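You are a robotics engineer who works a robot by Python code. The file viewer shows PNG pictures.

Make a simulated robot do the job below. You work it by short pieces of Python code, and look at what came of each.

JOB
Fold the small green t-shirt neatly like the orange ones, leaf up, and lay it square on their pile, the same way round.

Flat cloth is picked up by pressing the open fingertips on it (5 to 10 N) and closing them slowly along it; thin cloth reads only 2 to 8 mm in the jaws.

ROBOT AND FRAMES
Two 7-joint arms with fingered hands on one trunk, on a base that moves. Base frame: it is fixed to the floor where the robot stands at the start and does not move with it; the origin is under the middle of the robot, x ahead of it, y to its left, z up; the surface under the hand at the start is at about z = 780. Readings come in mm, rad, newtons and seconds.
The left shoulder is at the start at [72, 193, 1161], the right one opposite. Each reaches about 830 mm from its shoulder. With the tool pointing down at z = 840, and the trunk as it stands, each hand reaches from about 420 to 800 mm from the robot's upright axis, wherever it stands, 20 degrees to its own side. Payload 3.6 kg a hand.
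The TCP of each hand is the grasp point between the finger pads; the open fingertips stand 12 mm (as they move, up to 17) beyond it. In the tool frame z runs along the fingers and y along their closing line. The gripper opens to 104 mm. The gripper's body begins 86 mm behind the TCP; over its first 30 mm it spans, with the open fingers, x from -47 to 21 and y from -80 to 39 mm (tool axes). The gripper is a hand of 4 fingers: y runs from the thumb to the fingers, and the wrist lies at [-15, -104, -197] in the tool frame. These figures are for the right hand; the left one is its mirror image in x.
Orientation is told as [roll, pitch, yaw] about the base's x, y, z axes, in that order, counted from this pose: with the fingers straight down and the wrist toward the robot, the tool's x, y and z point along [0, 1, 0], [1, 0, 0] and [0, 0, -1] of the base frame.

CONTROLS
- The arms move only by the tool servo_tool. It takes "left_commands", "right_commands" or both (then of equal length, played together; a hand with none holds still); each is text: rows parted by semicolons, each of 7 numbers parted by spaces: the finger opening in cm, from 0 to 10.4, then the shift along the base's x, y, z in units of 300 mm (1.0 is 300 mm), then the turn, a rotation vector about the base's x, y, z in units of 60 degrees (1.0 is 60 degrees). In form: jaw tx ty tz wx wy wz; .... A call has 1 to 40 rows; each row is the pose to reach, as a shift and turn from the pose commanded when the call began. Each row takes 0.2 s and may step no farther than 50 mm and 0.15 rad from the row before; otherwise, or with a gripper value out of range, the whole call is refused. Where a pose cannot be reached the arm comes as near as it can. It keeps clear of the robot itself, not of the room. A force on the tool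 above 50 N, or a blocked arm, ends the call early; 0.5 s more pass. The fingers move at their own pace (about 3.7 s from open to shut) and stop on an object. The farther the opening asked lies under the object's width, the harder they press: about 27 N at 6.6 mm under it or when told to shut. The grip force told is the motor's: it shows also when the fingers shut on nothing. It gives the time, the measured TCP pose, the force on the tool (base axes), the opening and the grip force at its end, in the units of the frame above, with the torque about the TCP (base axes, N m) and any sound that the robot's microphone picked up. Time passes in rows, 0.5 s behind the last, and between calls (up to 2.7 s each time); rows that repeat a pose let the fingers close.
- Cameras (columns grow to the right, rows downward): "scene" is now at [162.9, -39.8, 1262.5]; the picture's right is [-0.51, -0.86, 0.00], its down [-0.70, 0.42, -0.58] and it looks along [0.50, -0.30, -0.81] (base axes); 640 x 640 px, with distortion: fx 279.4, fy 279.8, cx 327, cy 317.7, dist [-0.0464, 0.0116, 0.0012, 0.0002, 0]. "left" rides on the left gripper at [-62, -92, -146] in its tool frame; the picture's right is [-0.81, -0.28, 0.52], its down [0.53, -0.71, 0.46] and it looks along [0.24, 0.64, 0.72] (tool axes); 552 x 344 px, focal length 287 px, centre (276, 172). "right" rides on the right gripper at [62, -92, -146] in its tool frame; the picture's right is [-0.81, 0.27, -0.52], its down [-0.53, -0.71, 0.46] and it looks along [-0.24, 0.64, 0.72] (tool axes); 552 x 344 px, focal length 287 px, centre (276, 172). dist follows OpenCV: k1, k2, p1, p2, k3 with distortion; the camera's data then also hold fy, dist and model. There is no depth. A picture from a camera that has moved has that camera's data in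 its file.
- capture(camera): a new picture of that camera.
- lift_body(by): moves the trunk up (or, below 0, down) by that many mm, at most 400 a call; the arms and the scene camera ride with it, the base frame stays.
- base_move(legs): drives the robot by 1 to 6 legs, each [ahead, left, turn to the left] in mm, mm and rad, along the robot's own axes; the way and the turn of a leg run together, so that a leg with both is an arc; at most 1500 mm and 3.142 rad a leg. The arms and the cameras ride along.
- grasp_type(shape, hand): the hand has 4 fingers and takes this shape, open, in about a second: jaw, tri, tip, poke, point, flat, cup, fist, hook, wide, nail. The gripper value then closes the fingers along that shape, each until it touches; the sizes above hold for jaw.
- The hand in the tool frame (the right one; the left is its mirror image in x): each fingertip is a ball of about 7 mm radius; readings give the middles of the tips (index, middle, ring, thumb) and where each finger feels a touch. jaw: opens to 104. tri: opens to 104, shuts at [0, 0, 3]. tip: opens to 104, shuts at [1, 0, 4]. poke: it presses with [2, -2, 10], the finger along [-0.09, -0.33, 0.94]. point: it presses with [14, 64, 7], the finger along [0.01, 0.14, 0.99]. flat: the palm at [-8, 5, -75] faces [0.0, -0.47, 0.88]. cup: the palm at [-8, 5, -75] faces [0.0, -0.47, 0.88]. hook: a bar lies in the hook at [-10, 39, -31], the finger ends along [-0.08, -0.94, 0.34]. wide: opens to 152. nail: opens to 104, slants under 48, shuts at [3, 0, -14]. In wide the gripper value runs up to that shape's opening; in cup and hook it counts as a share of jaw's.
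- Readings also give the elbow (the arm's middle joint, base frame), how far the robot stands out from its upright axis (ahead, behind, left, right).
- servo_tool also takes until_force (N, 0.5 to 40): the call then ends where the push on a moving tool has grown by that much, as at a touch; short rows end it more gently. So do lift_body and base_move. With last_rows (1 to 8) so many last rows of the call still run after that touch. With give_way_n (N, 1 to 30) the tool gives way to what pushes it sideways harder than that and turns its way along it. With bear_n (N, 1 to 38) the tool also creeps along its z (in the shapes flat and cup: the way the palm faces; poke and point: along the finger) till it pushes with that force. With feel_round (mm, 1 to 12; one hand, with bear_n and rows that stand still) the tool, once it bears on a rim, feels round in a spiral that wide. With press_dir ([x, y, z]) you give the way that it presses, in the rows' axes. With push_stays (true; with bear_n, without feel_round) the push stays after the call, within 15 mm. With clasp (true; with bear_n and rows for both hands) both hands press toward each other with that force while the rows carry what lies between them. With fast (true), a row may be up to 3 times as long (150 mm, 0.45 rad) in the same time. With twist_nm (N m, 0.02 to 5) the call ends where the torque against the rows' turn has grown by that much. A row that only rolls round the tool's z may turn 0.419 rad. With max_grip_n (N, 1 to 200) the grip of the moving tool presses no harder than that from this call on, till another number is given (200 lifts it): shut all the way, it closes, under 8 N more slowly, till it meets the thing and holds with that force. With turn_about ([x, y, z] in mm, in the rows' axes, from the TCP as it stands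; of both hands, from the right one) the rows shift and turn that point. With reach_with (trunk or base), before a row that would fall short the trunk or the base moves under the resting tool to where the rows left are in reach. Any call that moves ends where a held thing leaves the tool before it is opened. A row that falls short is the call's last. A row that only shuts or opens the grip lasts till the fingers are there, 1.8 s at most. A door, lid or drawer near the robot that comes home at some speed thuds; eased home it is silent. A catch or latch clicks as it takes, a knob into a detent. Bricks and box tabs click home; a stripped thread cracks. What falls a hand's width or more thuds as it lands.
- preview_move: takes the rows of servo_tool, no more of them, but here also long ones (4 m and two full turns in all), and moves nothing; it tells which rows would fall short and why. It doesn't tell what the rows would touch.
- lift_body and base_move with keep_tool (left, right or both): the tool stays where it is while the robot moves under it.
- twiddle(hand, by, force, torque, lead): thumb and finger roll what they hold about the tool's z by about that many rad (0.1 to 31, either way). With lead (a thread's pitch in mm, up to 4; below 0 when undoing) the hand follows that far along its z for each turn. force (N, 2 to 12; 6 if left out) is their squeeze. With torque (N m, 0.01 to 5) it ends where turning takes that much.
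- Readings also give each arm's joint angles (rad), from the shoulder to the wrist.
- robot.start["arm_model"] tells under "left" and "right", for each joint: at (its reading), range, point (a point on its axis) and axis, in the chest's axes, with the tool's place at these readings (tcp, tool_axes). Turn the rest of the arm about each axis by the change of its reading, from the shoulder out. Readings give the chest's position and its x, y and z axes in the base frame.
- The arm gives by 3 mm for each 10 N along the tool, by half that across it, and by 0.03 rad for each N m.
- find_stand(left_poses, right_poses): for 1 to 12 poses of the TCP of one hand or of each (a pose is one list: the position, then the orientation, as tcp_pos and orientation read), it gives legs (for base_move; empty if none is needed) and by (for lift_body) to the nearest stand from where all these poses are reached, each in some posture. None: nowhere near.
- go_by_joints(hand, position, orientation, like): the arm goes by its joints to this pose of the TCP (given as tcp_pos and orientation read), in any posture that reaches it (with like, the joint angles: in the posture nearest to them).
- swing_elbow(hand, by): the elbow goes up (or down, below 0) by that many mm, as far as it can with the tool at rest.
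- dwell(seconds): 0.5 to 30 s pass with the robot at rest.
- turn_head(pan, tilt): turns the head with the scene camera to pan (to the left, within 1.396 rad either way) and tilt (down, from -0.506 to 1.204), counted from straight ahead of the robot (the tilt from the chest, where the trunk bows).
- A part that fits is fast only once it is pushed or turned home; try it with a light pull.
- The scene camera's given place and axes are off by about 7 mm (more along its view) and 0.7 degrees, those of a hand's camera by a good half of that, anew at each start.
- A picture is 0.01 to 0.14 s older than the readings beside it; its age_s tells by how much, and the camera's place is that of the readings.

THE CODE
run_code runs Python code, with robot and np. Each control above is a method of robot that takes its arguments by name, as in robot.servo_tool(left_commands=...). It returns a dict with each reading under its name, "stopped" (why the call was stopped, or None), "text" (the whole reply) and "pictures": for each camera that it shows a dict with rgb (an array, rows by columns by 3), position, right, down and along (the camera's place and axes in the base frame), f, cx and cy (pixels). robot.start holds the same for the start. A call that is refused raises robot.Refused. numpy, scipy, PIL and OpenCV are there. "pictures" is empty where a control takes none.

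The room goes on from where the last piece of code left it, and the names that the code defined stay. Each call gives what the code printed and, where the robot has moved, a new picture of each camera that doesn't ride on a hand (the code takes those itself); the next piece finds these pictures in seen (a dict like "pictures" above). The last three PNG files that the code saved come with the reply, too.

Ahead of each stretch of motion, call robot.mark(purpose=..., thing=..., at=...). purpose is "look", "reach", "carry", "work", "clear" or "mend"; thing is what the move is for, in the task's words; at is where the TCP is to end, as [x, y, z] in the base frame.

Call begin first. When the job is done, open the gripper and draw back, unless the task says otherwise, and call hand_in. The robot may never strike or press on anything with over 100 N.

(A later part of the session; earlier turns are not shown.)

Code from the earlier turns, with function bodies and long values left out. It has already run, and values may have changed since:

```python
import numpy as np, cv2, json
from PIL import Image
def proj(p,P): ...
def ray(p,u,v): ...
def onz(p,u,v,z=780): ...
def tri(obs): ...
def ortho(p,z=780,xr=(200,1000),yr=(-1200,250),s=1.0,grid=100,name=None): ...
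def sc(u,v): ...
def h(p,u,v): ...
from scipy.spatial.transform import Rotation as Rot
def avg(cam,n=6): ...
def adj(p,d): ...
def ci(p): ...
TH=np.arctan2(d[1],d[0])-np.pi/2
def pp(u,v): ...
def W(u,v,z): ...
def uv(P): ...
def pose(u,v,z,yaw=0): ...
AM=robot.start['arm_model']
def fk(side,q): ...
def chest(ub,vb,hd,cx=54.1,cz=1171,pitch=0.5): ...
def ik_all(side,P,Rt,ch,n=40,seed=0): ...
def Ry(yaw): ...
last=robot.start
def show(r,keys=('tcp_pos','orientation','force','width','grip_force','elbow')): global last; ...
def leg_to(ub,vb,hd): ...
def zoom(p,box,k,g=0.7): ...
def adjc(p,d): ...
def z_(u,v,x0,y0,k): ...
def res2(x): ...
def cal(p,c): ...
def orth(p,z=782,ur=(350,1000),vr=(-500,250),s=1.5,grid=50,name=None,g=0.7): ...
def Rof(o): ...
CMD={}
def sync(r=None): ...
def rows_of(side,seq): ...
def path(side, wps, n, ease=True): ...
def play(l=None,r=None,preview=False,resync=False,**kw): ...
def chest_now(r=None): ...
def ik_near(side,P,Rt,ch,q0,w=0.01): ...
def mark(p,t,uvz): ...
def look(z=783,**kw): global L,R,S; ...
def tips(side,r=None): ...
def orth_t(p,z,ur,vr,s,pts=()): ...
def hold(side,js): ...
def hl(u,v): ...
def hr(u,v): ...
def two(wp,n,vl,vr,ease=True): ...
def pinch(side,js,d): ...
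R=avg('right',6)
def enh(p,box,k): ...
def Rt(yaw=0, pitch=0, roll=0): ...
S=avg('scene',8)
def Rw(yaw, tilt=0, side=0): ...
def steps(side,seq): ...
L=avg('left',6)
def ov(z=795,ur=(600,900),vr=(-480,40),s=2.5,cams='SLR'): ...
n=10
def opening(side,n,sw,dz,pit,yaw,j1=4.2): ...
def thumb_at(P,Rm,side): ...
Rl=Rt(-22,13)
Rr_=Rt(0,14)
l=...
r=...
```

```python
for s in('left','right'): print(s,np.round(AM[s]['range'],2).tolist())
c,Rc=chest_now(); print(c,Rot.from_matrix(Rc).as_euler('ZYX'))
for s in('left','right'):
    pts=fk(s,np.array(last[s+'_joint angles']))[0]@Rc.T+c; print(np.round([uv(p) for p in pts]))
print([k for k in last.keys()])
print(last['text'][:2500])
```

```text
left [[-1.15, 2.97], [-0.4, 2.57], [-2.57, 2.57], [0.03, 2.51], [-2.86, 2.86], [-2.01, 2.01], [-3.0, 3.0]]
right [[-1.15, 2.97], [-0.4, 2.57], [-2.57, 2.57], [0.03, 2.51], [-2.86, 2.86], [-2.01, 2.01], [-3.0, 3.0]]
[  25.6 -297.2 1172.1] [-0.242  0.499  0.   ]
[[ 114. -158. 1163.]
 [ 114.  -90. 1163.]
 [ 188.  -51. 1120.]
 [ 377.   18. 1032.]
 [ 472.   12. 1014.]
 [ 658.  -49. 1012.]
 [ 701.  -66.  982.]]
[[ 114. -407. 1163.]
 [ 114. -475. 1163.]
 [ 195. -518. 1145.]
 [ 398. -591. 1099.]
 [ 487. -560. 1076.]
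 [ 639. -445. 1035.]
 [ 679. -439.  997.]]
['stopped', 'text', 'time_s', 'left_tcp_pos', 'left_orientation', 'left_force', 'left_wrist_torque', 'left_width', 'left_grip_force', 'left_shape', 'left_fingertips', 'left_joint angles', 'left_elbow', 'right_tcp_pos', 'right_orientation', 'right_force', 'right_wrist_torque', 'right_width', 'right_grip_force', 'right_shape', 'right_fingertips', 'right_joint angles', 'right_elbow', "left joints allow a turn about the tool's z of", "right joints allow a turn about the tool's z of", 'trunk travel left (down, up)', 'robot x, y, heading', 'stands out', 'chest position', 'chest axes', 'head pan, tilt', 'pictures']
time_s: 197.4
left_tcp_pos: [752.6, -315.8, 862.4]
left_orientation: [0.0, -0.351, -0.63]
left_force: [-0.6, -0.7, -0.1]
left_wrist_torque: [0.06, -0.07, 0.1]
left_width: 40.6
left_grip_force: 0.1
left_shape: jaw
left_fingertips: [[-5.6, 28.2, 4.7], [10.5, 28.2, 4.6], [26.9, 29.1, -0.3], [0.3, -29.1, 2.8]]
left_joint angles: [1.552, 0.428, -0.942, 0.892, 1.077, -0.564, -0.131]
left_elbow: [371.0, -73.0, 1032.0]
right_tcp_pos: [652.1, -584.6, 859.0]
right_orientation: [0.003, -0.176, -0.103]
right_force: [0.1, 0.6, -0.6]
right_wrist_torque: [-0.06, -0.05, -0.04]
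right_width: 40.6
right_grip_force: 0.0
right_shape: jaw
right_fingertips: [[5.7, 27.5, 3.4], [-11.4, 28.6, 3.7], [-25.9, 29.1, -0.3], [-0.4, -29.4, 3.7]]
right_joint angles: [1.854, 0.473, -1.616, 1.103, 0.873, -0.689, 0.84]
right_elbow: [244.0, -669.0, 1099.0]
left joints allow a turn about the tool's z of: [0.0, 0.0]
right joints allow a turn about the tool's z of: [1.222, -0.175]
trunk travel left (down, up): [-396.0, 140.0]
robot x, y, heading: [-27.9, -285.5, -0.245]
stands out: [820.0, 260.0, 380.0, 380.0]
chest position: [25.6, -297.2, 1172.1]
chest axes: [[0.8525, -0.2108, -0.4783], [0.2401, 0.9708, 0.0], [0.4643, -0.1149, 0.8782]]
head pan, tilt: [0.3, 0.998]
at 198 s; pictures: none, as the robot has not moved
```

```python
def segd(a,b,c,d):
    s=np.linspace(0,1,12)[:,None]; A=a+(b-a)*s; B=c+(d-c)*s
    return np.min(np.linalg.norm(A[:,None]-B[None],axis=2))
def caps(side,q,ch):
    c,Rc=ch; pts,t,Rm=fk(side,q); pts=pts@Rc.T+c; t=Rc@t+c; Rm=Rc@Rm; m=1 if side=='right' else -1
    T=lambda x,y,z: t+Rm@np.array([m*x,y,z])
    return {'fing':(T(-12,25,0),T(-12,20,-70),30),'thumb':(T(0,-25,0),T(0,-45,-80),18),'palm':(T(-12,0,-85),T(-15,-70,-160),42),'cam':(T(55,-92,-146),T(75,-100,-160),25),
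            'wrist':(pts[6],pts[5],48),'fore':(pts[5],pts[3],55),'upper':(pts[3],pts[1],48)}
def clear(ql,qr,ch):
    a=caps('left',ql,ch); b=caps('right',qr,ch)
    m=min((segd(x[0],x[1],y[0],y[1])-x[2]-y[2],i,j) for i,x in a.items() for j,y in b.items())
    vl=max(max(uv(x[0])[1],uv(x[1])[1])+x[2] for x in a.values()); vr=min(min(uv(x[0])[1],uv(x[1])[1])-x[2] for x in b.values())
    um=max(max(uv(x[0])[0],uv(x[1])[0])+x[2] for x in [*a.values(),*b.values()])
    zm=min(min(x[0][2],x[1][2])-x[2] for k,x in [*a.items(),*b.items()] if k in('wrist','fore','upper','cam'))
    return f'arm-arm {m[0]:.0f} {m[1]}/{m[2]} vl {vl:.0f} vr {vr:.0f} umax {um:.0f} zmin {zm:.0f}'
QN={s:np.array(last[s+'_joint angles']) for s in('left','right')}
Q0=np.array([1.6,0.7,-1.3,1.6,0.6,-1.1,0.9])
def test(st,pl,pr,ql=None,qr=None,cz=1172,tag=''):
    ch=chest(*st,cz=cz)
    a=ik_near('left',W(*pl[0]),pl[1],ch,Q0 if ql is None else ql); b=ik_near('right',W(*pr[0]),pr[1],ch,Q0 if qr is None else qr)
    print(tag,st,'L',a[1],a[0].round(1),a[2],'R',b[1],b[0].round(1),b[2],clear(a[0],b[0],ch))
    return a[0],b[0]
for st in [(220,-280,30),(220,-330,30),(220,-280,45),(220,-380,40)]:
  for al in (25,40):
    ql,qr=test(st,((668,-40,800),Ry(90-al)),((800,-45,800),Ry(90+al*0.6)),tag=f'start a{al}')
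    ql,qr=test(st,((668,-215,980),Ry(90-al)),((800,-215,980),Ry(90+al*0.6)),ql,qr,tag='  apex')
    ql,qr=test(st,((668,-385,815),Ry(90-al)),((800,-385,815),Ry(90+al*0.6)),ql,qr,tag='  end ')
```

```text
start a25 (220, -280, 30) L 0.0 [ 1.4  0.1 -1.3  1.6  0.3 -1.9  1.8] [394.  63. 976.] R 0.0 [ 1.5  0.4 -0.9  1.   1.4 -1.2 -1. ] [ 650. -358. 1015.] arm-arm 10 cam/cam vl 118 vr -459 umax 896 zmin 905
  apex (220, -280, 30) L 0.0 [ 2.1 -0.3 -1.6  1.5  1.2 -2.   2.3] [ 496.  -37. 1183.] R 0.0 [ 1.6  0.9 -0.7  1.5  1.7 -1.5 -0.8] [ 661. -515. 1078.] arm-arm 10 cam/cam vl 18 vr -570 umax 896 zmin 1023
  end  (220, -280, 30) L 0.808 [ 1.4 -0.4 -1.6  1.4  0.4 -1.9  2.2] [ 443. -101.  985.] R 0.0 [ 1.   1.2 -0.7  1.4  1.9 -1.2 -1.4] [ 593. -619. 1068.] arm-arm 82 cam/fore vl -29 vr -674 umax 896 zmin 917
start a40 (220, -280, 30) L 0.0 [ 1.4  0.2 -1.3  1.7  0.3 -1.8  1.6] [379.  88. 980.] R 0.0 [ 1.5  0.3 -0.9  0.8  1.4 -1.3 -1.2] [ 648. -334. 1023.] arm-arm 44 cam/fore vl 143 vr -459 umax 911 zmin 905
  apex (220, -280, 30) L 0.0 [ 2.  -0.2 -1.5  1.6  1.  -2.   2. ] [ 492.  -14. 1153.] R 0.0 [ 1.6  0.8 -0.7  1.4  1.7 -1.6 -1. ] [ 666. -496. 1072.] arm-arm 36 cam/fore vl 41 vr -551 umax 911 zmin 1017
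  end  (220, -280, 30) L 0.637 [ 1.3 -0.4 -1.6  1.4  0.2 -1.8  1.9] [ 436. -104.  976.] R 0.0 [ 1.   1.1 -0.6  1.4  1.9 -1.4 -1.5] [ 599. -603. 1050.] arm-arm 69 cam/fore vl -29 vr -658 umax 911 zmin 915
start a25 (220, -330, 30) L 0.0 [ 1.4  0.3 -1.3  1.6  0.3 -1.8  1.7] [378.  44. 984.] R 0.001 [ 1.6  0.2 -0.9  0.7  1.4 -1.2 -1.1] [ 639. -346. 1032.] arm-arm 10 cam/cam vl 99 vr -509 umax 896 zmin 905
  apex (220, -330, 30) L 0.0 [ 2.1 -0.2 -1.6  1.6  1.1 -2.   2.3] [ 487.  -41. 1178.] R 0.0 [ 1.6  0.7 -0.7  1.5  1.6 -1.5 -0.8] [ 671. -519. 1068.] arm-arm 10 cam/cam vl 14 vr -574 umax 896 zmin 1013
  end  (220, -330, 30) L 0.505 [ 1.4 -0.4 -1.6  1.4  0.4 -1.9  2.2] [ 452. -146.  998.] R 0.0 [ 1.   1.1 -0.6  1.5  1.8 -1.3 -1.3] [ 602. -642. 1039.] arm-arm 51 cam/fore vl -79 vr -697 umax 896 zmin 920
start a40 (220, -330, 30) L 0.0 [ 1.4  0.4 -1.3  1.7  0.3 -1.7  1.6] [361.  67. 989.] R 0.002 [ 1.7  0.  -0.8  0.3  1.4 -1.3 -1.4] [ 631. -304. 1062.] arm-arm 40 cam/fore vl 122 vr -509 umax 911 zmin 905
  apex (220, -330, 30) L 0.0 [ 2.  -0.1 -1.5  1.7  0.9 -2.   2. ] [ 479.  -20. 1145.] R 0.0 [ 1.6  0.7 -0.6  1.4  1.6 -1.7 -0.9] [ 672. -494. 1059.] arm-arm 40 cam/fore vl 35 vr -549 umax 911 zmin 1004
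  end  (220, -330, 30) L 0.333 [ 1.4 -0.4 -1.6  1.4  0.3 -1.9  1.9] [ 447. -148.  990.] R 0.0 [ 1.   1.  -0.5  1.4  1.7 -1.5 -1.4] [ 605. -619. 1015.] arm-arm 35 cam/fore vl -79 vr -674 umax 911 zmin 919
start a25 (220, -280, 45) L 0.0 [ 1.4 -0.2 -1.4  1.4  0.3 -1.8  1.7] [366.  27. 989.] R 0.0 [ 1.3  0.8 -0.9  1.3  1.5 -1.1 -0.9] [ 685. -384. 1019.] arm-arm 10 cam/cam vl 82 vr -439 umax 896 zmin 905
  apex (220, -280, 45) L 0.388 [ 2.2 -0.4 -1.6  1.5  1.1 -1.8  2.2] [ 434.   -4. 1189.] R 0.0 [ 1.3  1.4 -0.7  1.7  2.  -1.3 -0.9] [ 667. -539. 1138.] arm-arm 48 cam/cam vl 51 vr -594 umax 896 zmin 1083
  end  (220, -280, 45) L 1.213 [ 0.9 -0.4 -1.6  1.5 -0.2 -1.7  1.8] [ 319. -119.  910.] R 0.0 [ 1.2  1.7 -1.3  1.5  2.5 -0.9 -1.8] [ 628. -587. 1177.] arm-arm 98 fore/upper vl -45 vr -642 umax 896 zmin 855
start a40 (220, -280, 45) L 0.0 [ 1.5 -0.1 -1.4  1.5  0.3 -1.6  1.5] [350.  52. 988.] R 0.0 [ 1.3  0.7 -0.8  1.2  1.6 -1.2 -1.1] [ 683. -366. 1014.] arm-arm 61 cam/cam vl 107 vr -421 umax 911 zmin 905
  apex (220, -280, 45) L 0.213 [ 2.2 -0.4 -1.6  1.6  1.1 -1.7  2. ] [ 434.   -4. 1185.] R 0.0 [ 1.3  1.4 -0.6  1.6  2.  -1.4 -1. ] [ 675. -523. 1122.] arm-arm 72 fing/fing vl 51 vr -578 umax 911 zmin 1067
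  end  (220, -280, 45) L 1.03 [ 0.9 -0.4 -1.6  1.5 -0.2 -1.6  1.6] [ 317. -121.  909.] R 0.0 [ 1.   1.7 -1.1  1.5  2.5 -1.  -1.9] [ 636. -579. 1168.] arm-arm 98 fore/upper vl -45 vr -634 umax 911 zmin 854
start a25 (220, -380, 40) L 0.0 [ 1.5  0.1 -1.3  1.4  0.3 -1.7  1.6] [348.  -6. 998.] R 0.0 [ 1.6  0.3 -0.9  0.7  1.4 -1.1 -1. ] [ 656. -362. 1029.] arm-arm 10 cam/cam vl 49 vr -529 umax 896 zmin 905
  apex (220, -380, 40) L 0.0 [ 2.  -0.2 -1.5  1.5  0.9 -2.   2. ] [ 442.  -70. 1150.] R 0.0 [ 1.5  0.9 -0.7  1.5  1.6 -1.5 -0.7] [ 694. -539. 1076.] arm-arm 10 cam/cam vl -15 vr -594 umax 896 zmin 1021
  end  (220, -380, 40) L 0.54 [ 1.4 -0.4 -1.6  1.4  0.3 -1.9  2. ] [ 406. -167.  981.] R 0.0 [ 1.   1.3 -0.7  1.6  2.  -1.  -1.2] [ 637. -672. 1090.] arm-arm 68 cam/cam vl -112 vr -727 umax 896 zmin 917
start a40 (220, -380, 40) L 0.0 [ 1.5  0.2 -1.4  1.5  0.4 -1.5  1.4] [ 328.   15. 1000.] R 0.001 [ 1.6  0.2 -0.8  0.5  1.4 -1.2 -1.3] [ 648. -329. 1049.] arm-arm 49 cam/fore vl 70 vr -529 umax 911 zmin 905
  apex (220, -380, 40) L 0.0 [ 1.9 -0.2 -1.3  1.7  0.7 -2.   1.7] [ 430.  -55. 1106.] R 0.0 [ 1.5  0.8 -0.6  1.4  1.6 -1.6 -0.8] [ 695. -518. 1067.] arm-arm 56 cam/fore vl 0 vr -573 umax 911 zmin 1012
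  end  (220, -380, 40) L 0.36 [ 1.3 -0.4 -1.6  1.4  0.2 -1.8  1.8] [ 403. -169.  976.] R 0.0 [ 0.9  1.2 -0.5  1.5  1.9 -1.3 -1.3] [ 636. -657. 1056.] arm-arm 76 cam/fore vl -114 vr -712 umax 911 zmin 917
at 198 s; pictures: none, as the robot has not moved
```

```python
for st in [(215,-240,0),(215,-270,10),(215,-290,20),(200,-280,15)]:
    ql,qr=test(st,((700,-250,880),Ry(-70)),((855,-420,800),Ry(85)),tag='fix  ')
    ql,qr=test(st,((700,-400,800),Ry(-85)),((795,-410,800),Ry(85)),ql,qr,tag='start')
    ql,qr=test(st,((695,-215,970),Ry(-85)),((790,-225,970),Ry(85)),ql,qr,tag=' apex')
    ql,qr=test(st,((690,-50,815),Ry(-85)),((785,-50,815),Ry(85)),ql,qr,tag=' end ')
    print()
for st in [(215,-280,20),(215,-280,30),(230,-260,30)]:
    ql,qr=test(st,((675,-45,805),Ry(55)),((795,-50,805),Ry(110)),tag='pick ')
    ql,qr=test(st,((675,-150,1050),Rt(55,20)),((795,-155,1050),Rt(110,20)),ql,qr,tag=' up  ')
```

```text
fix   (215, -240, 0) L 0.0 [ 1.6  0.6 -1.3  1.8  1.3 -1.1 -0.1] [ 537.  104. 1050.] R 0.012 [ 1.7  0.2 -0.7  0.2  1.4 -1.4 -1.7] [ 583. -483. 1074.] arm-arm 138 fing/fing vl 159 vr -580 umax 914 zmin 906
start (215, -240, 0) L 0.0 [ 1.6  0.1 -1.4  1.3  1.3 -1.  -0.4] [ 563.  -44. 1014.] R 0.0 [ 1.4  0.5 -0.6  1.1  1.4 -1.4 -1.3] [ 516. -564.  994.] arm-arm 12 palm/palm vl 11 vr -619 umax 856 zmin 905
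 apex (215, -240, 0) L 0.0 [ 1.7  0.6 -1.1  1.8  1.6 -1.3 -0.4] [ 542.  119. 1090.] R 0.0 [ 1.6  0.2 -0.7  1.3  1.3 -1.6 -0.7] [ 576. -478. 1051.] arm-arm 12 palm/palm vl 174 vr -533 umax 851 zmin 996
 end  (215, -240, 0) L 0.0 [ 1.4  1.  -1.1  1.7  1.7 -1.1 -1. ] [ 447.  198. 1050.] R 0.0 [ 1.6 -0.3 -0.9  0.5  1.2 -1.1 -0.9] [ 555. -320. 1046.] arm-arm 11 palm/palm vl 253 vr -481 umax 846 zmin 920

fix   (215, -270, 10) L 0.0 [ 1.6  0.4 -1.2  1.7  1.3 -1.1 -0.2] [ 500.   78. 1039.] R 0.0 [ 1.5  0.6 -0.7  0.8  1.5 -1.4 -1.3] [ 575. -564. 1024.] arm-arm 139 fing/fing vl 133 vr -619 umax 916 zmin 905
start (215, -270, 10) L 0.0 [ 1.5 -0.1 -1.3  1.2  1.3 -1.  -0.6] [ 527.  -68. 1011.] R 0.0 [ 1.2  0.8 -0.7  1.3  1.6 -1.3 -1.1] [ 530. -616. 1003.] arm-arm 12 palm/palm vl -13 vr -671 umax 856 zmin 905
 apex (215, -270, 10) L 0.0 [ 1.7  0.4 -1.1  1.6  1.6 -1.4 -0.6] [ 510.   90. 1081.] R 0.0 [ 1.6  0.5 -0.8  1.4  1.4 -1.5 -0.5] [ 605. -518. 1057.] arm-arm 12 palm/palm vl 145 vr -573 umax 851 zmin 1002
 end  (215, -270, 10) L 0.0 [ 1.4  0.7 -1.1  1.5  1.7 -1.3 -1.1] [ 425.  156. 1027.] R 0.0 [ 1.6 -0.  -1.   0.8  1.2 -1.1 -0.7] [ 587. -361. 1026.] arm-arm 11 palm/palm vl 211 vr -495 umax 846 zmin 920

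fix   (215, -290, 20) L 0.0 [ 1.6  0.2 -1.2  1.5  1.3 -1.2 -0.4] [ 469.   48. 1032.] R 0.0 [ 1.3  0.9 -0.7  1.1  1.6 -1.3 -1.2] [ 582. -601. 1022.] arm-arm 139 fing/fing vl 103 vr -656 umax 916 zmin 905
start (215, -290, 20) L 0.0 [ 1.5 -0.3 -1.3  1.   1.3 -1.1 -0.8] [ 493. -100. 1015.] R 0.0 [ 1.1  1.  -0.6  1.5  1.7 -1.2 -1. ] [ 545. -648. 1024.] arm-arm 12 palm/palm vl -37 vr -703 umax 856 zmin 905
 apex (215, -290, 20) L 0.0 [ 1.7  0.2 -1.1  1.5  1.6 -1.4 -0.7] [ 482.   57. 1076.] R 0.0 [ 1.6  0.7 -0.8  1.6  1.4 -1.4 -0.4] [ 628. -540. 1058.] arm-arm 12 palm/palm vl 112 vr -595 umax 851 zmin 1003
 end  (215, -290, 20) L 0.0 [ 1.5  0.5 -1.1  1.2  1.6 -1.4 -1.2] [ 412.  113. 1018.] R 0.0 [ 1.5  0.2 -1.   1.   1.2 -1.1 -0.6] [ 616. -386. 1012.] arm-arm 11 palm/palm vl 168 vr -494 umax 846 zmin 920

fix   (200, -280, 15) L 0.0 [ 1.6  0.3 -1.2  1.5  1.3 -1.2 -0.4] [ 474.   54. 1034.] R 0.0 [ 1.4  0.7 -0.7  0.8  1.6 -1.4 -1.3] [ 575. -565. 1026.] arm-arm 139 fing/fing vl 109 vr -620 umax 916 zmin 905
start (200, -280, 15) L 0.0 [ 1.5 -0.2 -1.3  1.   1.4 -1.1 -0.8] [ 496.  -96. 1017.] R 0.0 [ 1.2  0.8 -0.7  1.3  1.6 -1.3 -1.1] [ 531. -620. 1009.] arm-arm 12 palm/palm vl -27 vr -675 umax 856 zmin 905
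 apex (200, -280, 15) L 0.0 [ 1.7  0.3 -1.1  1.5  1.6 -1.4 -0.7] [ 487.   64. 1078.] R 0.0 [ 1.6  0.5 -0.8  1.4  1.4 -1.5 -0.5] [ 606. -520. 1058.] arm-arm 12 palm/palm vl 119 vr -575 umax 851 zmin 1003
 end  (200, -280, 15) L 0.0 [ 1.5  0.6 -1.   1.3  1.6 -1.3 -1.2] [ 415.  124. 1020.] R 0.0 [ 1.6  0.  -1.   0.8  1.2 -1.1 -0.7] [ 588. -361. 1026.] arm-arm 11 palm/palm vl 179 vr -495 umax 846 zmin 920

pick  (215, -280, 20) L 0.0 [ 1.4  0.4 -1.3  1.8  0.3 -1.9  1.7] [410.  93. 981.] R 0.001 [ 1.6 -0.  -0.8  0.4  1.4 -1.3 -1.4] [ 613. -309. 1053.] arm-arm 18 cam/fore vl 148 vr -484 umax 900 zmin 910
 up   (215, -280, 20) L 0.0 [ 2.5 -0.  -1.8  1.9  1.2 -2.   2.3] [ 501.   -6. 1276.] R 0.0 [ 1.7  0.4 -0.5  1.2  1.7 -1.6 -1. ] [ 648. -447. 1072.] arm-arm 41 cam/fore vl 49 vr -502 umax 921 zmin 1017
pick  (215, -280, 30) L 0.0 [ 1.4  0.2 -1.3  1.6  0.3 -1.8  1.7] [390.  73. 983.] R 0.0 [ 1.5  0.3 -0.9  0.9  1.5 -1.3 -1.1] [ 646. -353. 1019.] arm-arm 30 cam/cam vl 128 vr -459 umax 900 zmin 910
 up   (215, -280, 30) L 0.0 [ 2.4 -0.2 -1.7  1.7  1.1 -2.   2.2] [ 473.   -9. 1253.] R 0.0 [ 1.6  0.7 -0.6  1.4  1.9 -1.5 -0.9] [ 667. -473. 1072.] arm-arm 59 cam/fore vl 46 vr -528 umax 921 zmin 1017
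pick  (230, -260, 30) L 0.0 [ 1.4  0.2 -1.3  1.7  0.3 -1.9  1.7] [403.  85. 975.] R 0.0 [ 1.5  0.5 -0.9  1.1  1.5 -1.2 -1. ] [ 662. -367. 1011.] arm-arm 30 cam/cam vl 140 vr -439 umax 900 zmin 910
 up   (230, -260, 30) L 0.0 [ 2.4 -0.2 -1.7  1.7  1.2 -2.   2.3] [ 487.   -7. 1265.] R 0.0 [ 1.5  0.8 -0.6  1.5  1.9 -1.5 -0.9] [ 674. -481. 1072.] arm-arm 60 fing/fing vl 48 vr -536 umax 921 zmin 1017
at 198 s; pictures: none, as the robot has not moved
```

```python
mark('reach','green t-shirt (far hem flap)',(845,-440,860))
leg=leg_to(212,-280,15); print(leg)
res=robot.base_move(legs=[leg],keep_tool='both'); show(res); sync()
x,y,hd=last['robot x, y, heading']; print(uv(np.array([x,y,0])),np.degrees(hd-TH))
look(); ov()
```

```text
[170.08532717473315, -18.286725257683596, 0.2642932560302757]
t 202.3 stopped None
left uvz [ 807.2 -126.8  862.3] ori [0.005, -0.353, -0.63] F [-0.6, -0.7, -0.1] w 40.6 g 0.2 elb [415. 102. 978.] q [1.319, 0.478, -0.993, 1.637, 0.616, -0.789, 0.354]
right uvz [ 773.5 -412.5  859. ] ori [0.002, -0.176, -0.108] F [0.1, 0.4, -0.4] w 40.6 g 0.1 elb [ 516. -695. 1117.] q [1.688, 1.264, -1.6, 2.168, 0.401, -1.035, 1.422]
robot x, y, heading [139.1, -320.7, 0.023]; stands out [670.0, 260.0, 390.0, 550.0]; chest position [194.2, -320.1, 1172.4]; 
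[ 212.041 -277.913    0.   ] 15.21238078520077
at 202 s; pictures: scene, h.png, s.png, a.png
```

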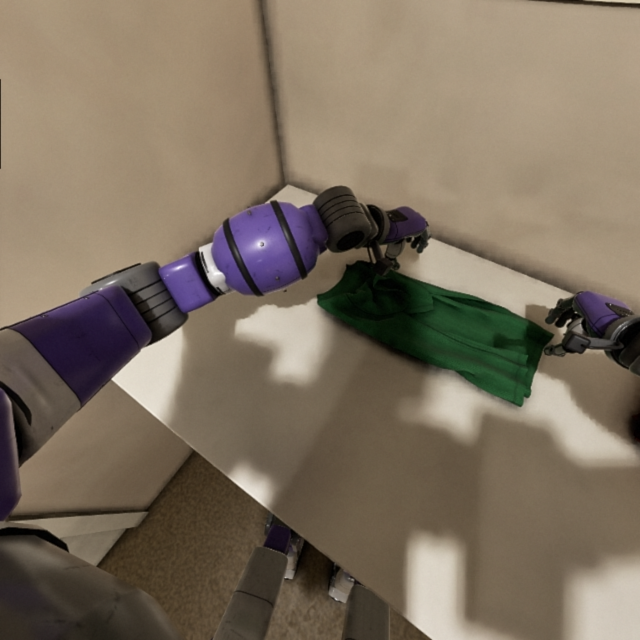

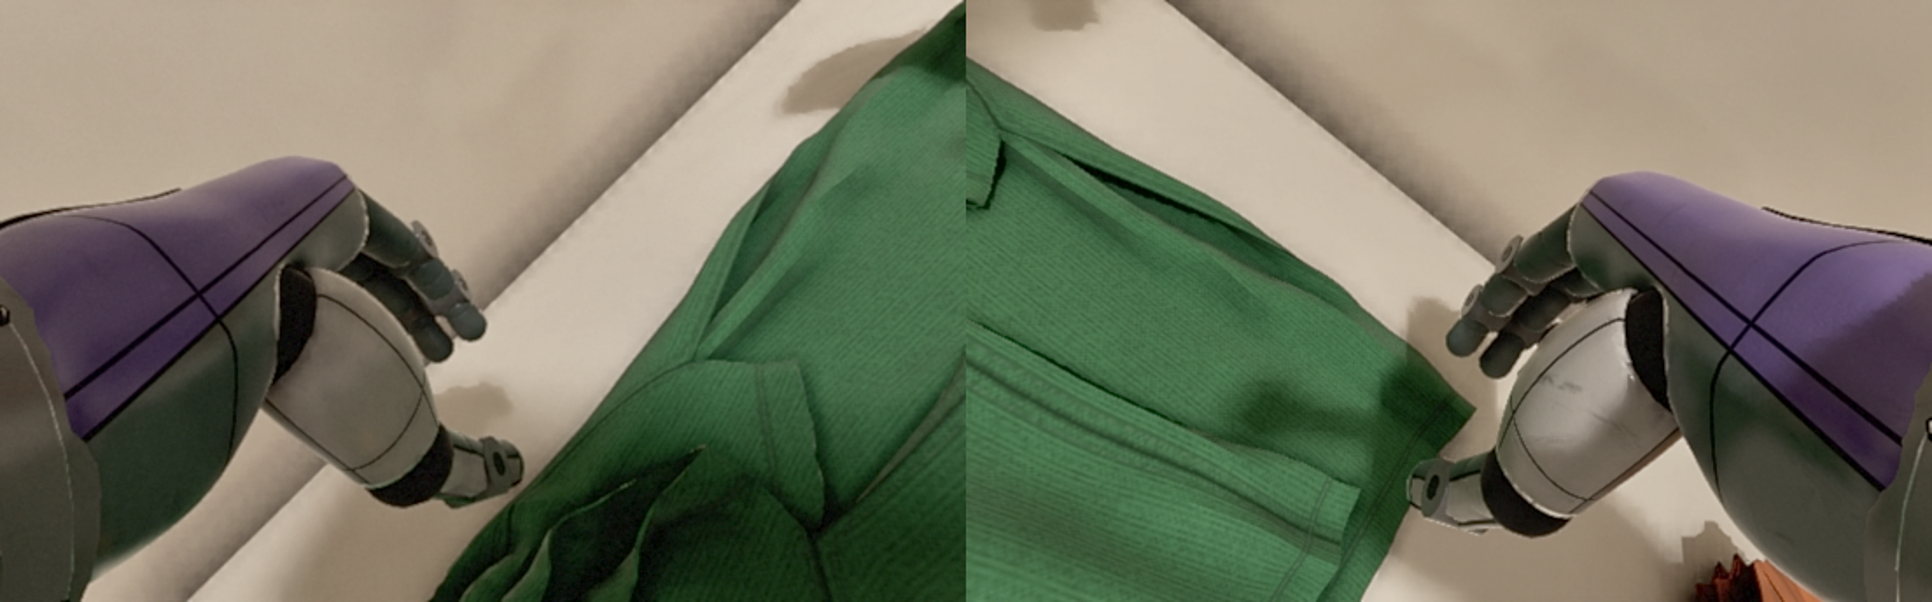

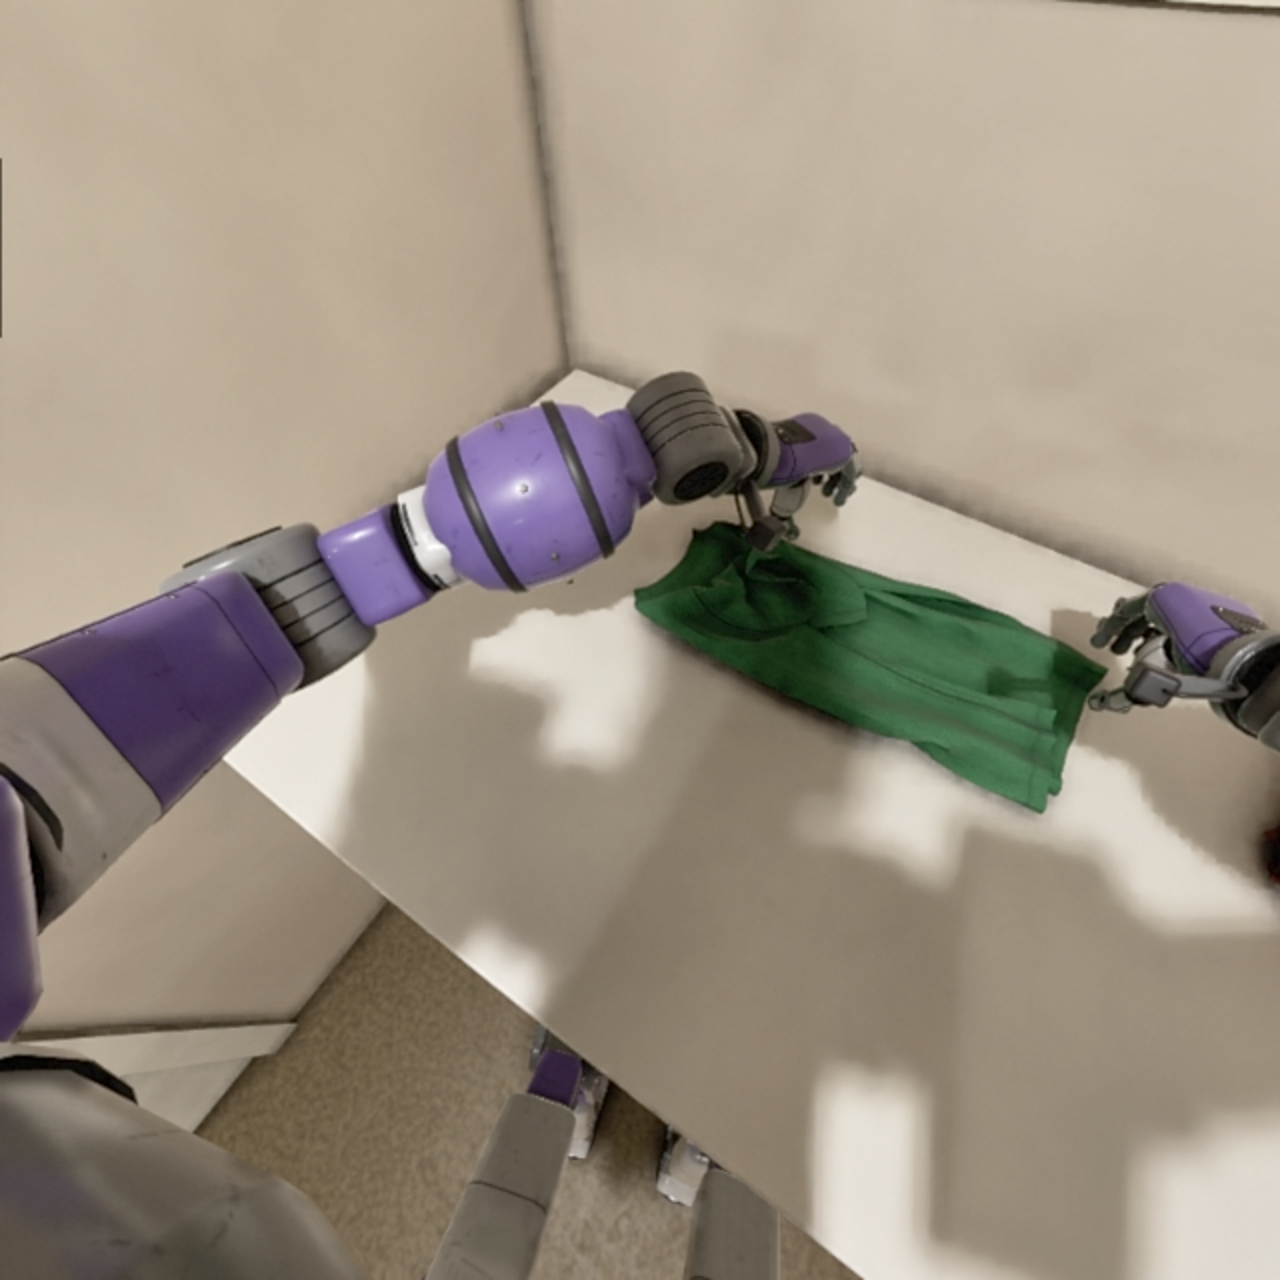

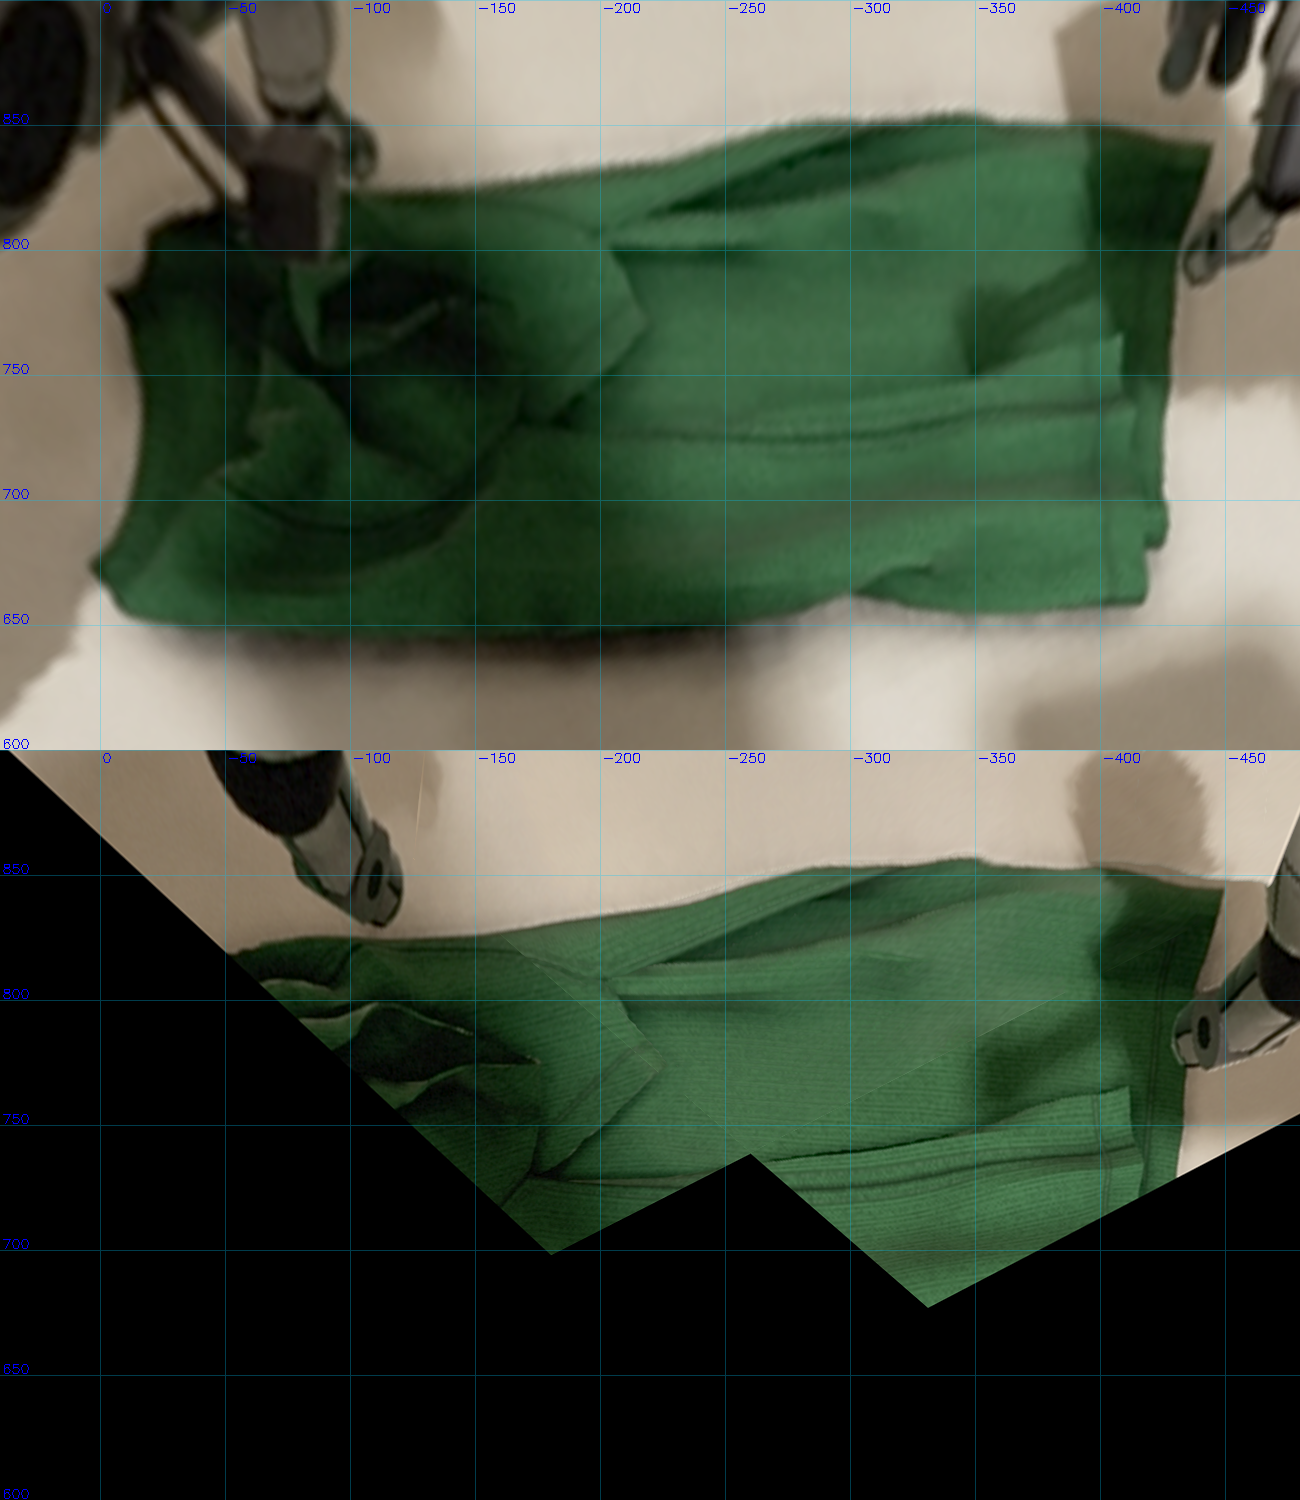

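```python
mark('reach','green t-shirt (far hem flap)',(872,-462,845))
l=path('left',[(1,(700,-270,870),Ry(-85),4.2)],16)
r=path('right',[(0.5,(825,-445,862),Rt(48,4),4.2),(1,(872,-462,845),Ry(86),4.2)],16)
print(steps('left',l),steps('right',r)); play(l,r,preview=True)
```

```text
(np.float64(14.769836788590158), 0.09460373777484626) (np.float64(9.288865369570383), 0.11382303841659405)
every row is in reach
left fingertips at the last pose, as now bent (base frame): [[605.0, -457.0, 866.0], [621.0, -460.0, 866.0], [637.0, -463.0, 870.0], [619.0, -402.0, 867.0]]
right fingertips at the last pose, as now bent (base frame): [[739.0, -629.0, 841.0], [755.0, -635.0, 841.0], [770.0, -639.0, 845.0], [727.0, -686.0, 842.0]]
at 202 s; pictures: scene
```

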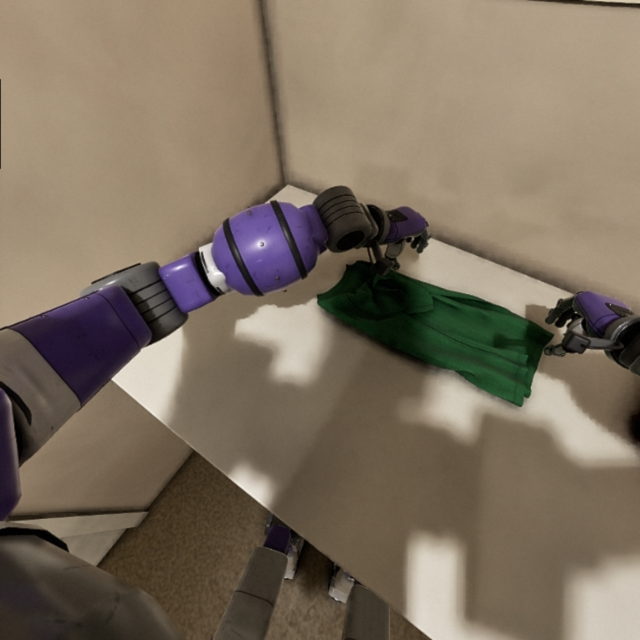

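```python
Rprev=R; Lprev=L; Sprev=S
res=play(l,r,resync=True); look()
enh_=Image.fromarray((255*(R['rgb']/255.)**0.6).astype(np.uint8)).resize((1656,1032),Image.BICUBIC); enh_.save('a.png')
```

```text
t 206.0 stopped None
left uvz [ 700.2 -269.5  870.4] ori [-0.002, 0.0, -1.726] F [-0.6, -0.5, 0.1] w 40.6 g 0.0 elb [ 500.   37. 1041.] q [1.639, 0.208, -1.26, 1.431, 1.508, -1.187, -0.67]
right uvz [ 872.1 -461.2  845.3] ori [0.0, -0.002, 1.257] F [0.1, 0.1, -0.5] w 40.6 g 0.0 elb [ 599. -601. 1104.] q [1.796, 0.866, -1.487, 0.827, 2.187, -1.225, -1.466]
robot x, y, heading [139.2, -320.7, 0.023]; stands out [640.0, 260.0, 300.0, 530.0]; chest position [194.6, -320.1, 1172.0];
at 206 s; pictures: scene, h.png, s.png, a.png
```

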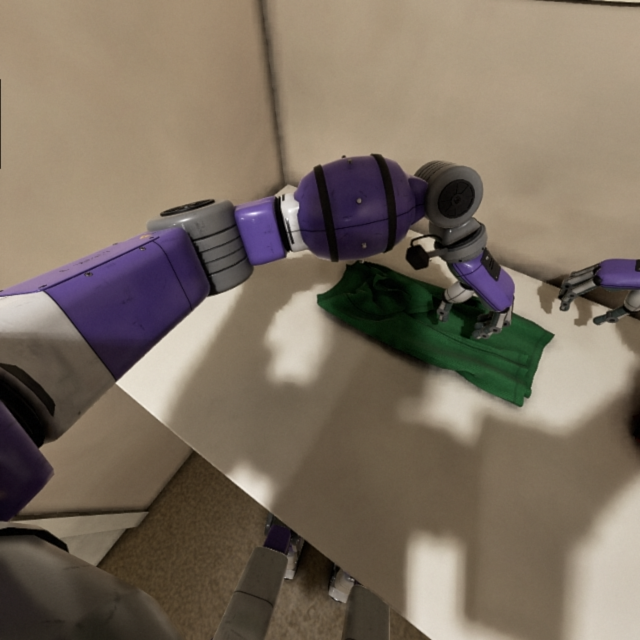

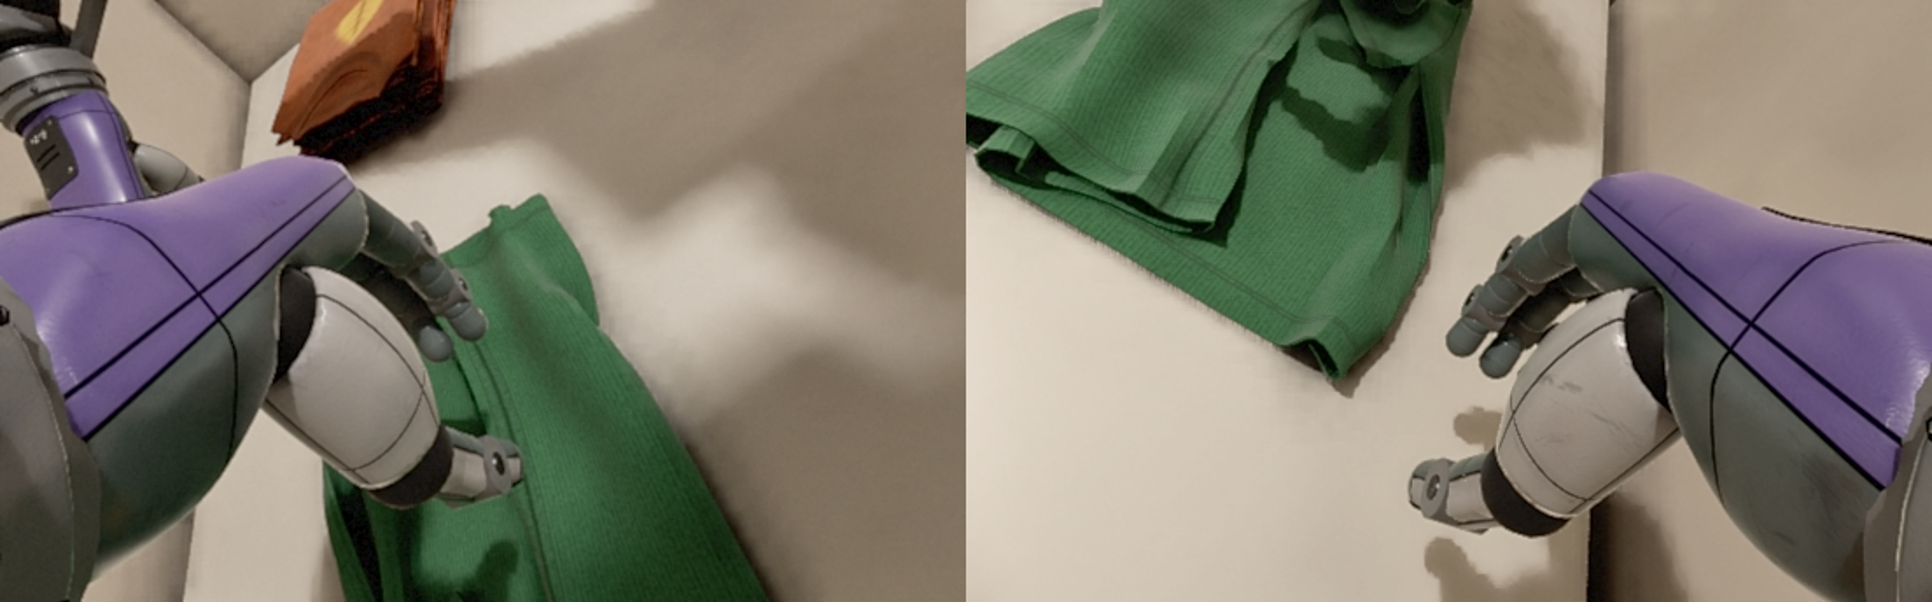

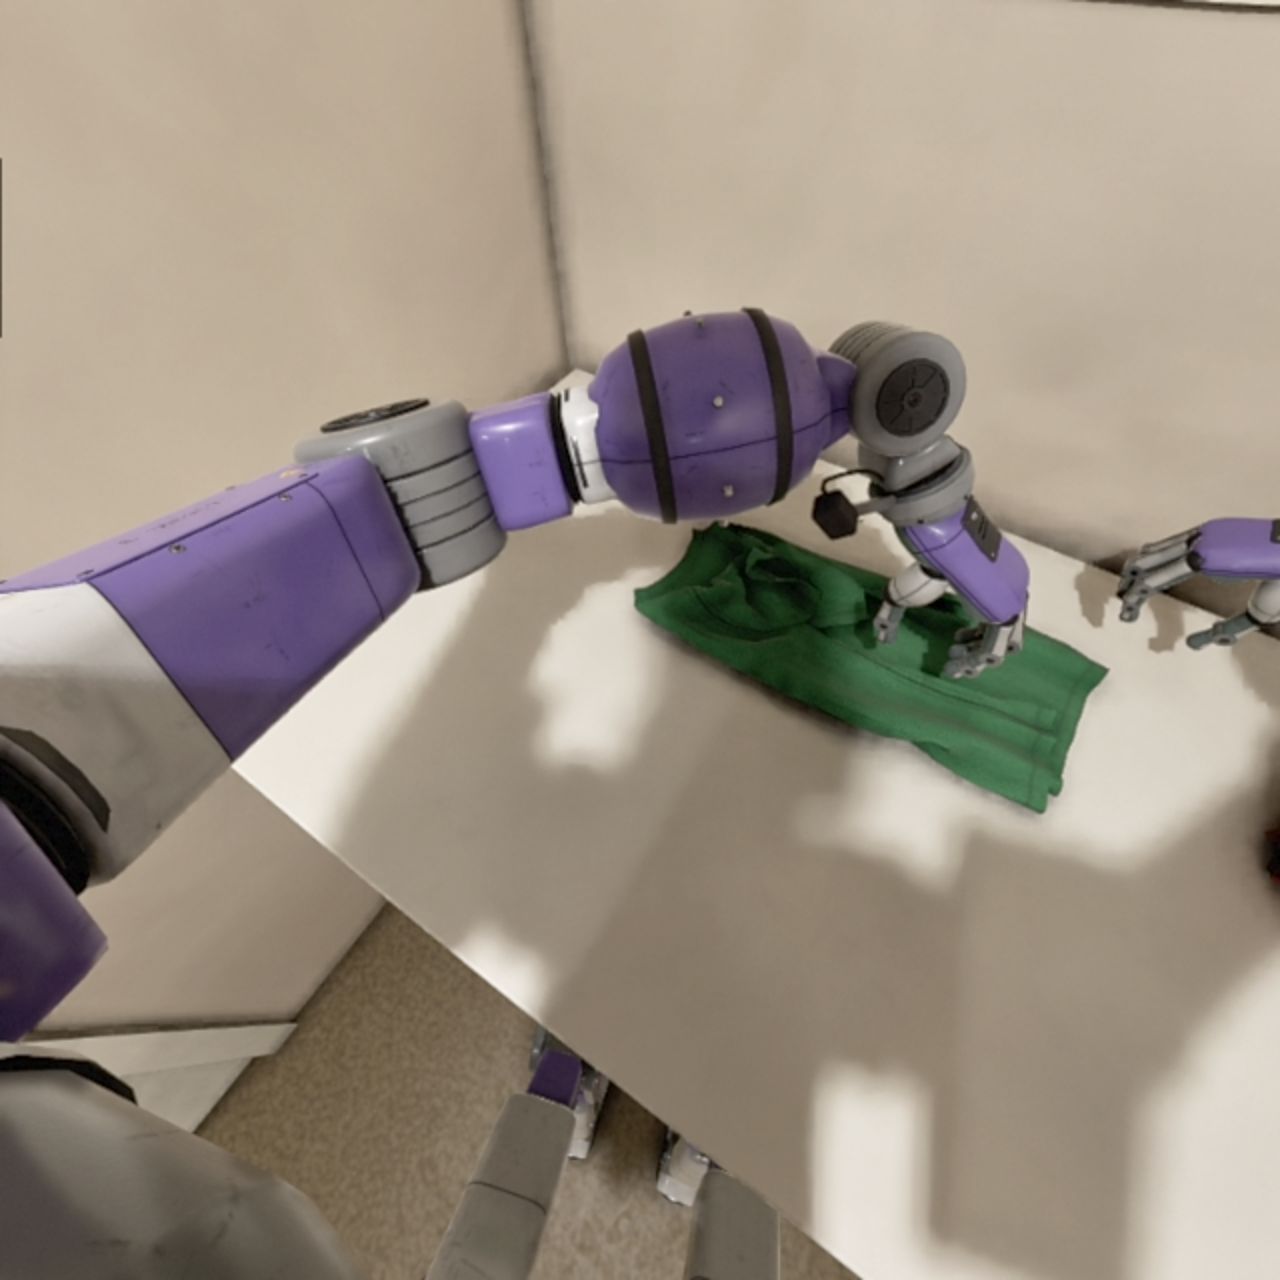

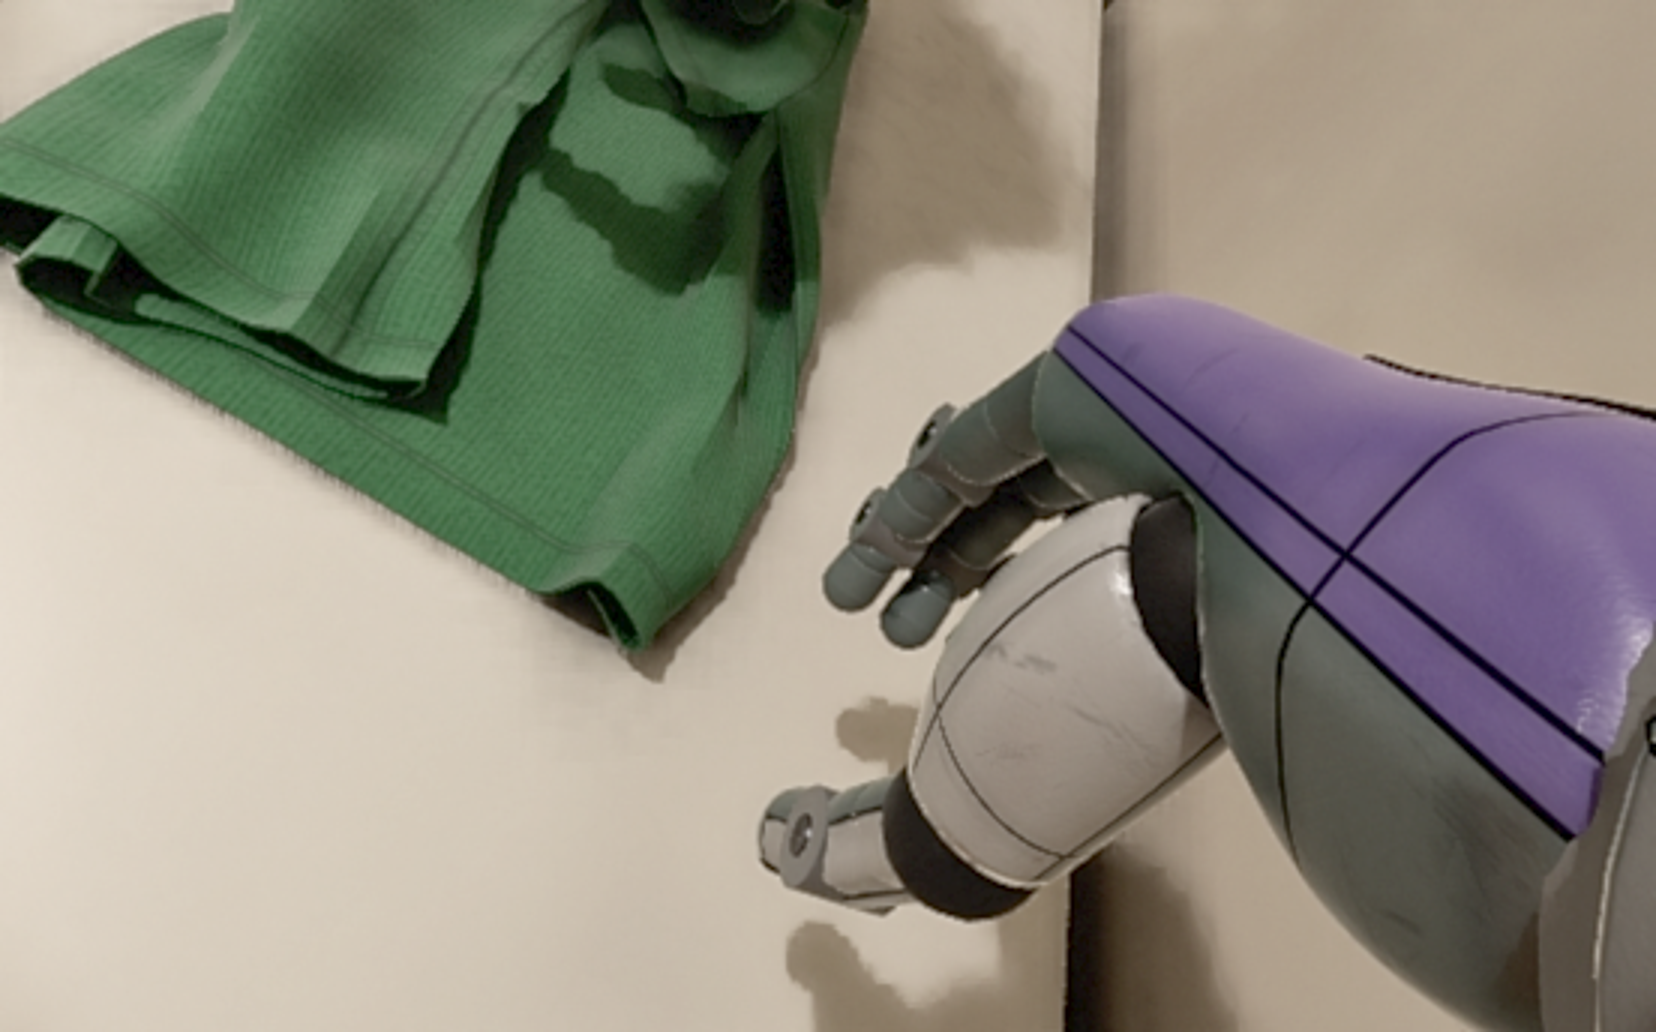

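```python
R8=avg('right',8)
im=(255*(R8['rgb']/255.)**0.55).astype(np.uint8)
Image.fromarray(im[40:240,0:280]).resize((1680,1200),Image.LANCZOS).save('a.png')
def T2(*obs):
    X,e=tri(list(obs)); return uv(X).round(1),np.round(e,1)
Rc_=cal(R8,'right'); Rp=cal(Rprev,'right')
print('far corner',T2((Rc_,640/3,650/3),(Rp,(1475-966)/1.75,409/1.75)))
print('near flap tip',T2((Rc_,425/3,385/3),(Rp,(1359-966)/1.75,489/1.75)))
print('near seam',T2((Rc_,330/3,360/3),(Rp,(1343-966)/1.75,548/1.75)))
for q in [(540,590),(590,583),(640,650),(300,462),(20,275),(0,195)]: print(q,uv(onz(Rc_,q[0]/3,q[1]/3,784)).round(),uv(onz(Rc_,q[0]/3,q[1]/3,800)).round())
b=orth(Rc_,788,(600,900),(-480,-100),3,name='b.png')
```

```text
far corner (array([ 839.8, -447.1,  799.1]), array([0.4, 0.4]))
near flap tip (array([ 763.5, -409.2,  799.6]), array([1.3, 1.3]))
near seam (array([ 742.4, -414.4,  796.7]), array([2., 2.]))
(540, 590) [ 813. -436.  784.] [ 812. -445.  800.]
(590, 583) [ 824. -428.  784.] [ 822. -437.  800.]
(640, 650) [ 843. -439.  784.] [ 840. -447.  800.]
(300, 462) [ 750. -434.  784.] [ 754. -443.  800.]
(20, 275) [ 682. -424.  784.] [ 691. -433.  800.]
(0, 195) [ 666. -407.  784.] [ 676. -418.  800.]
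at 206 s; pictures: a.png, b.png
```

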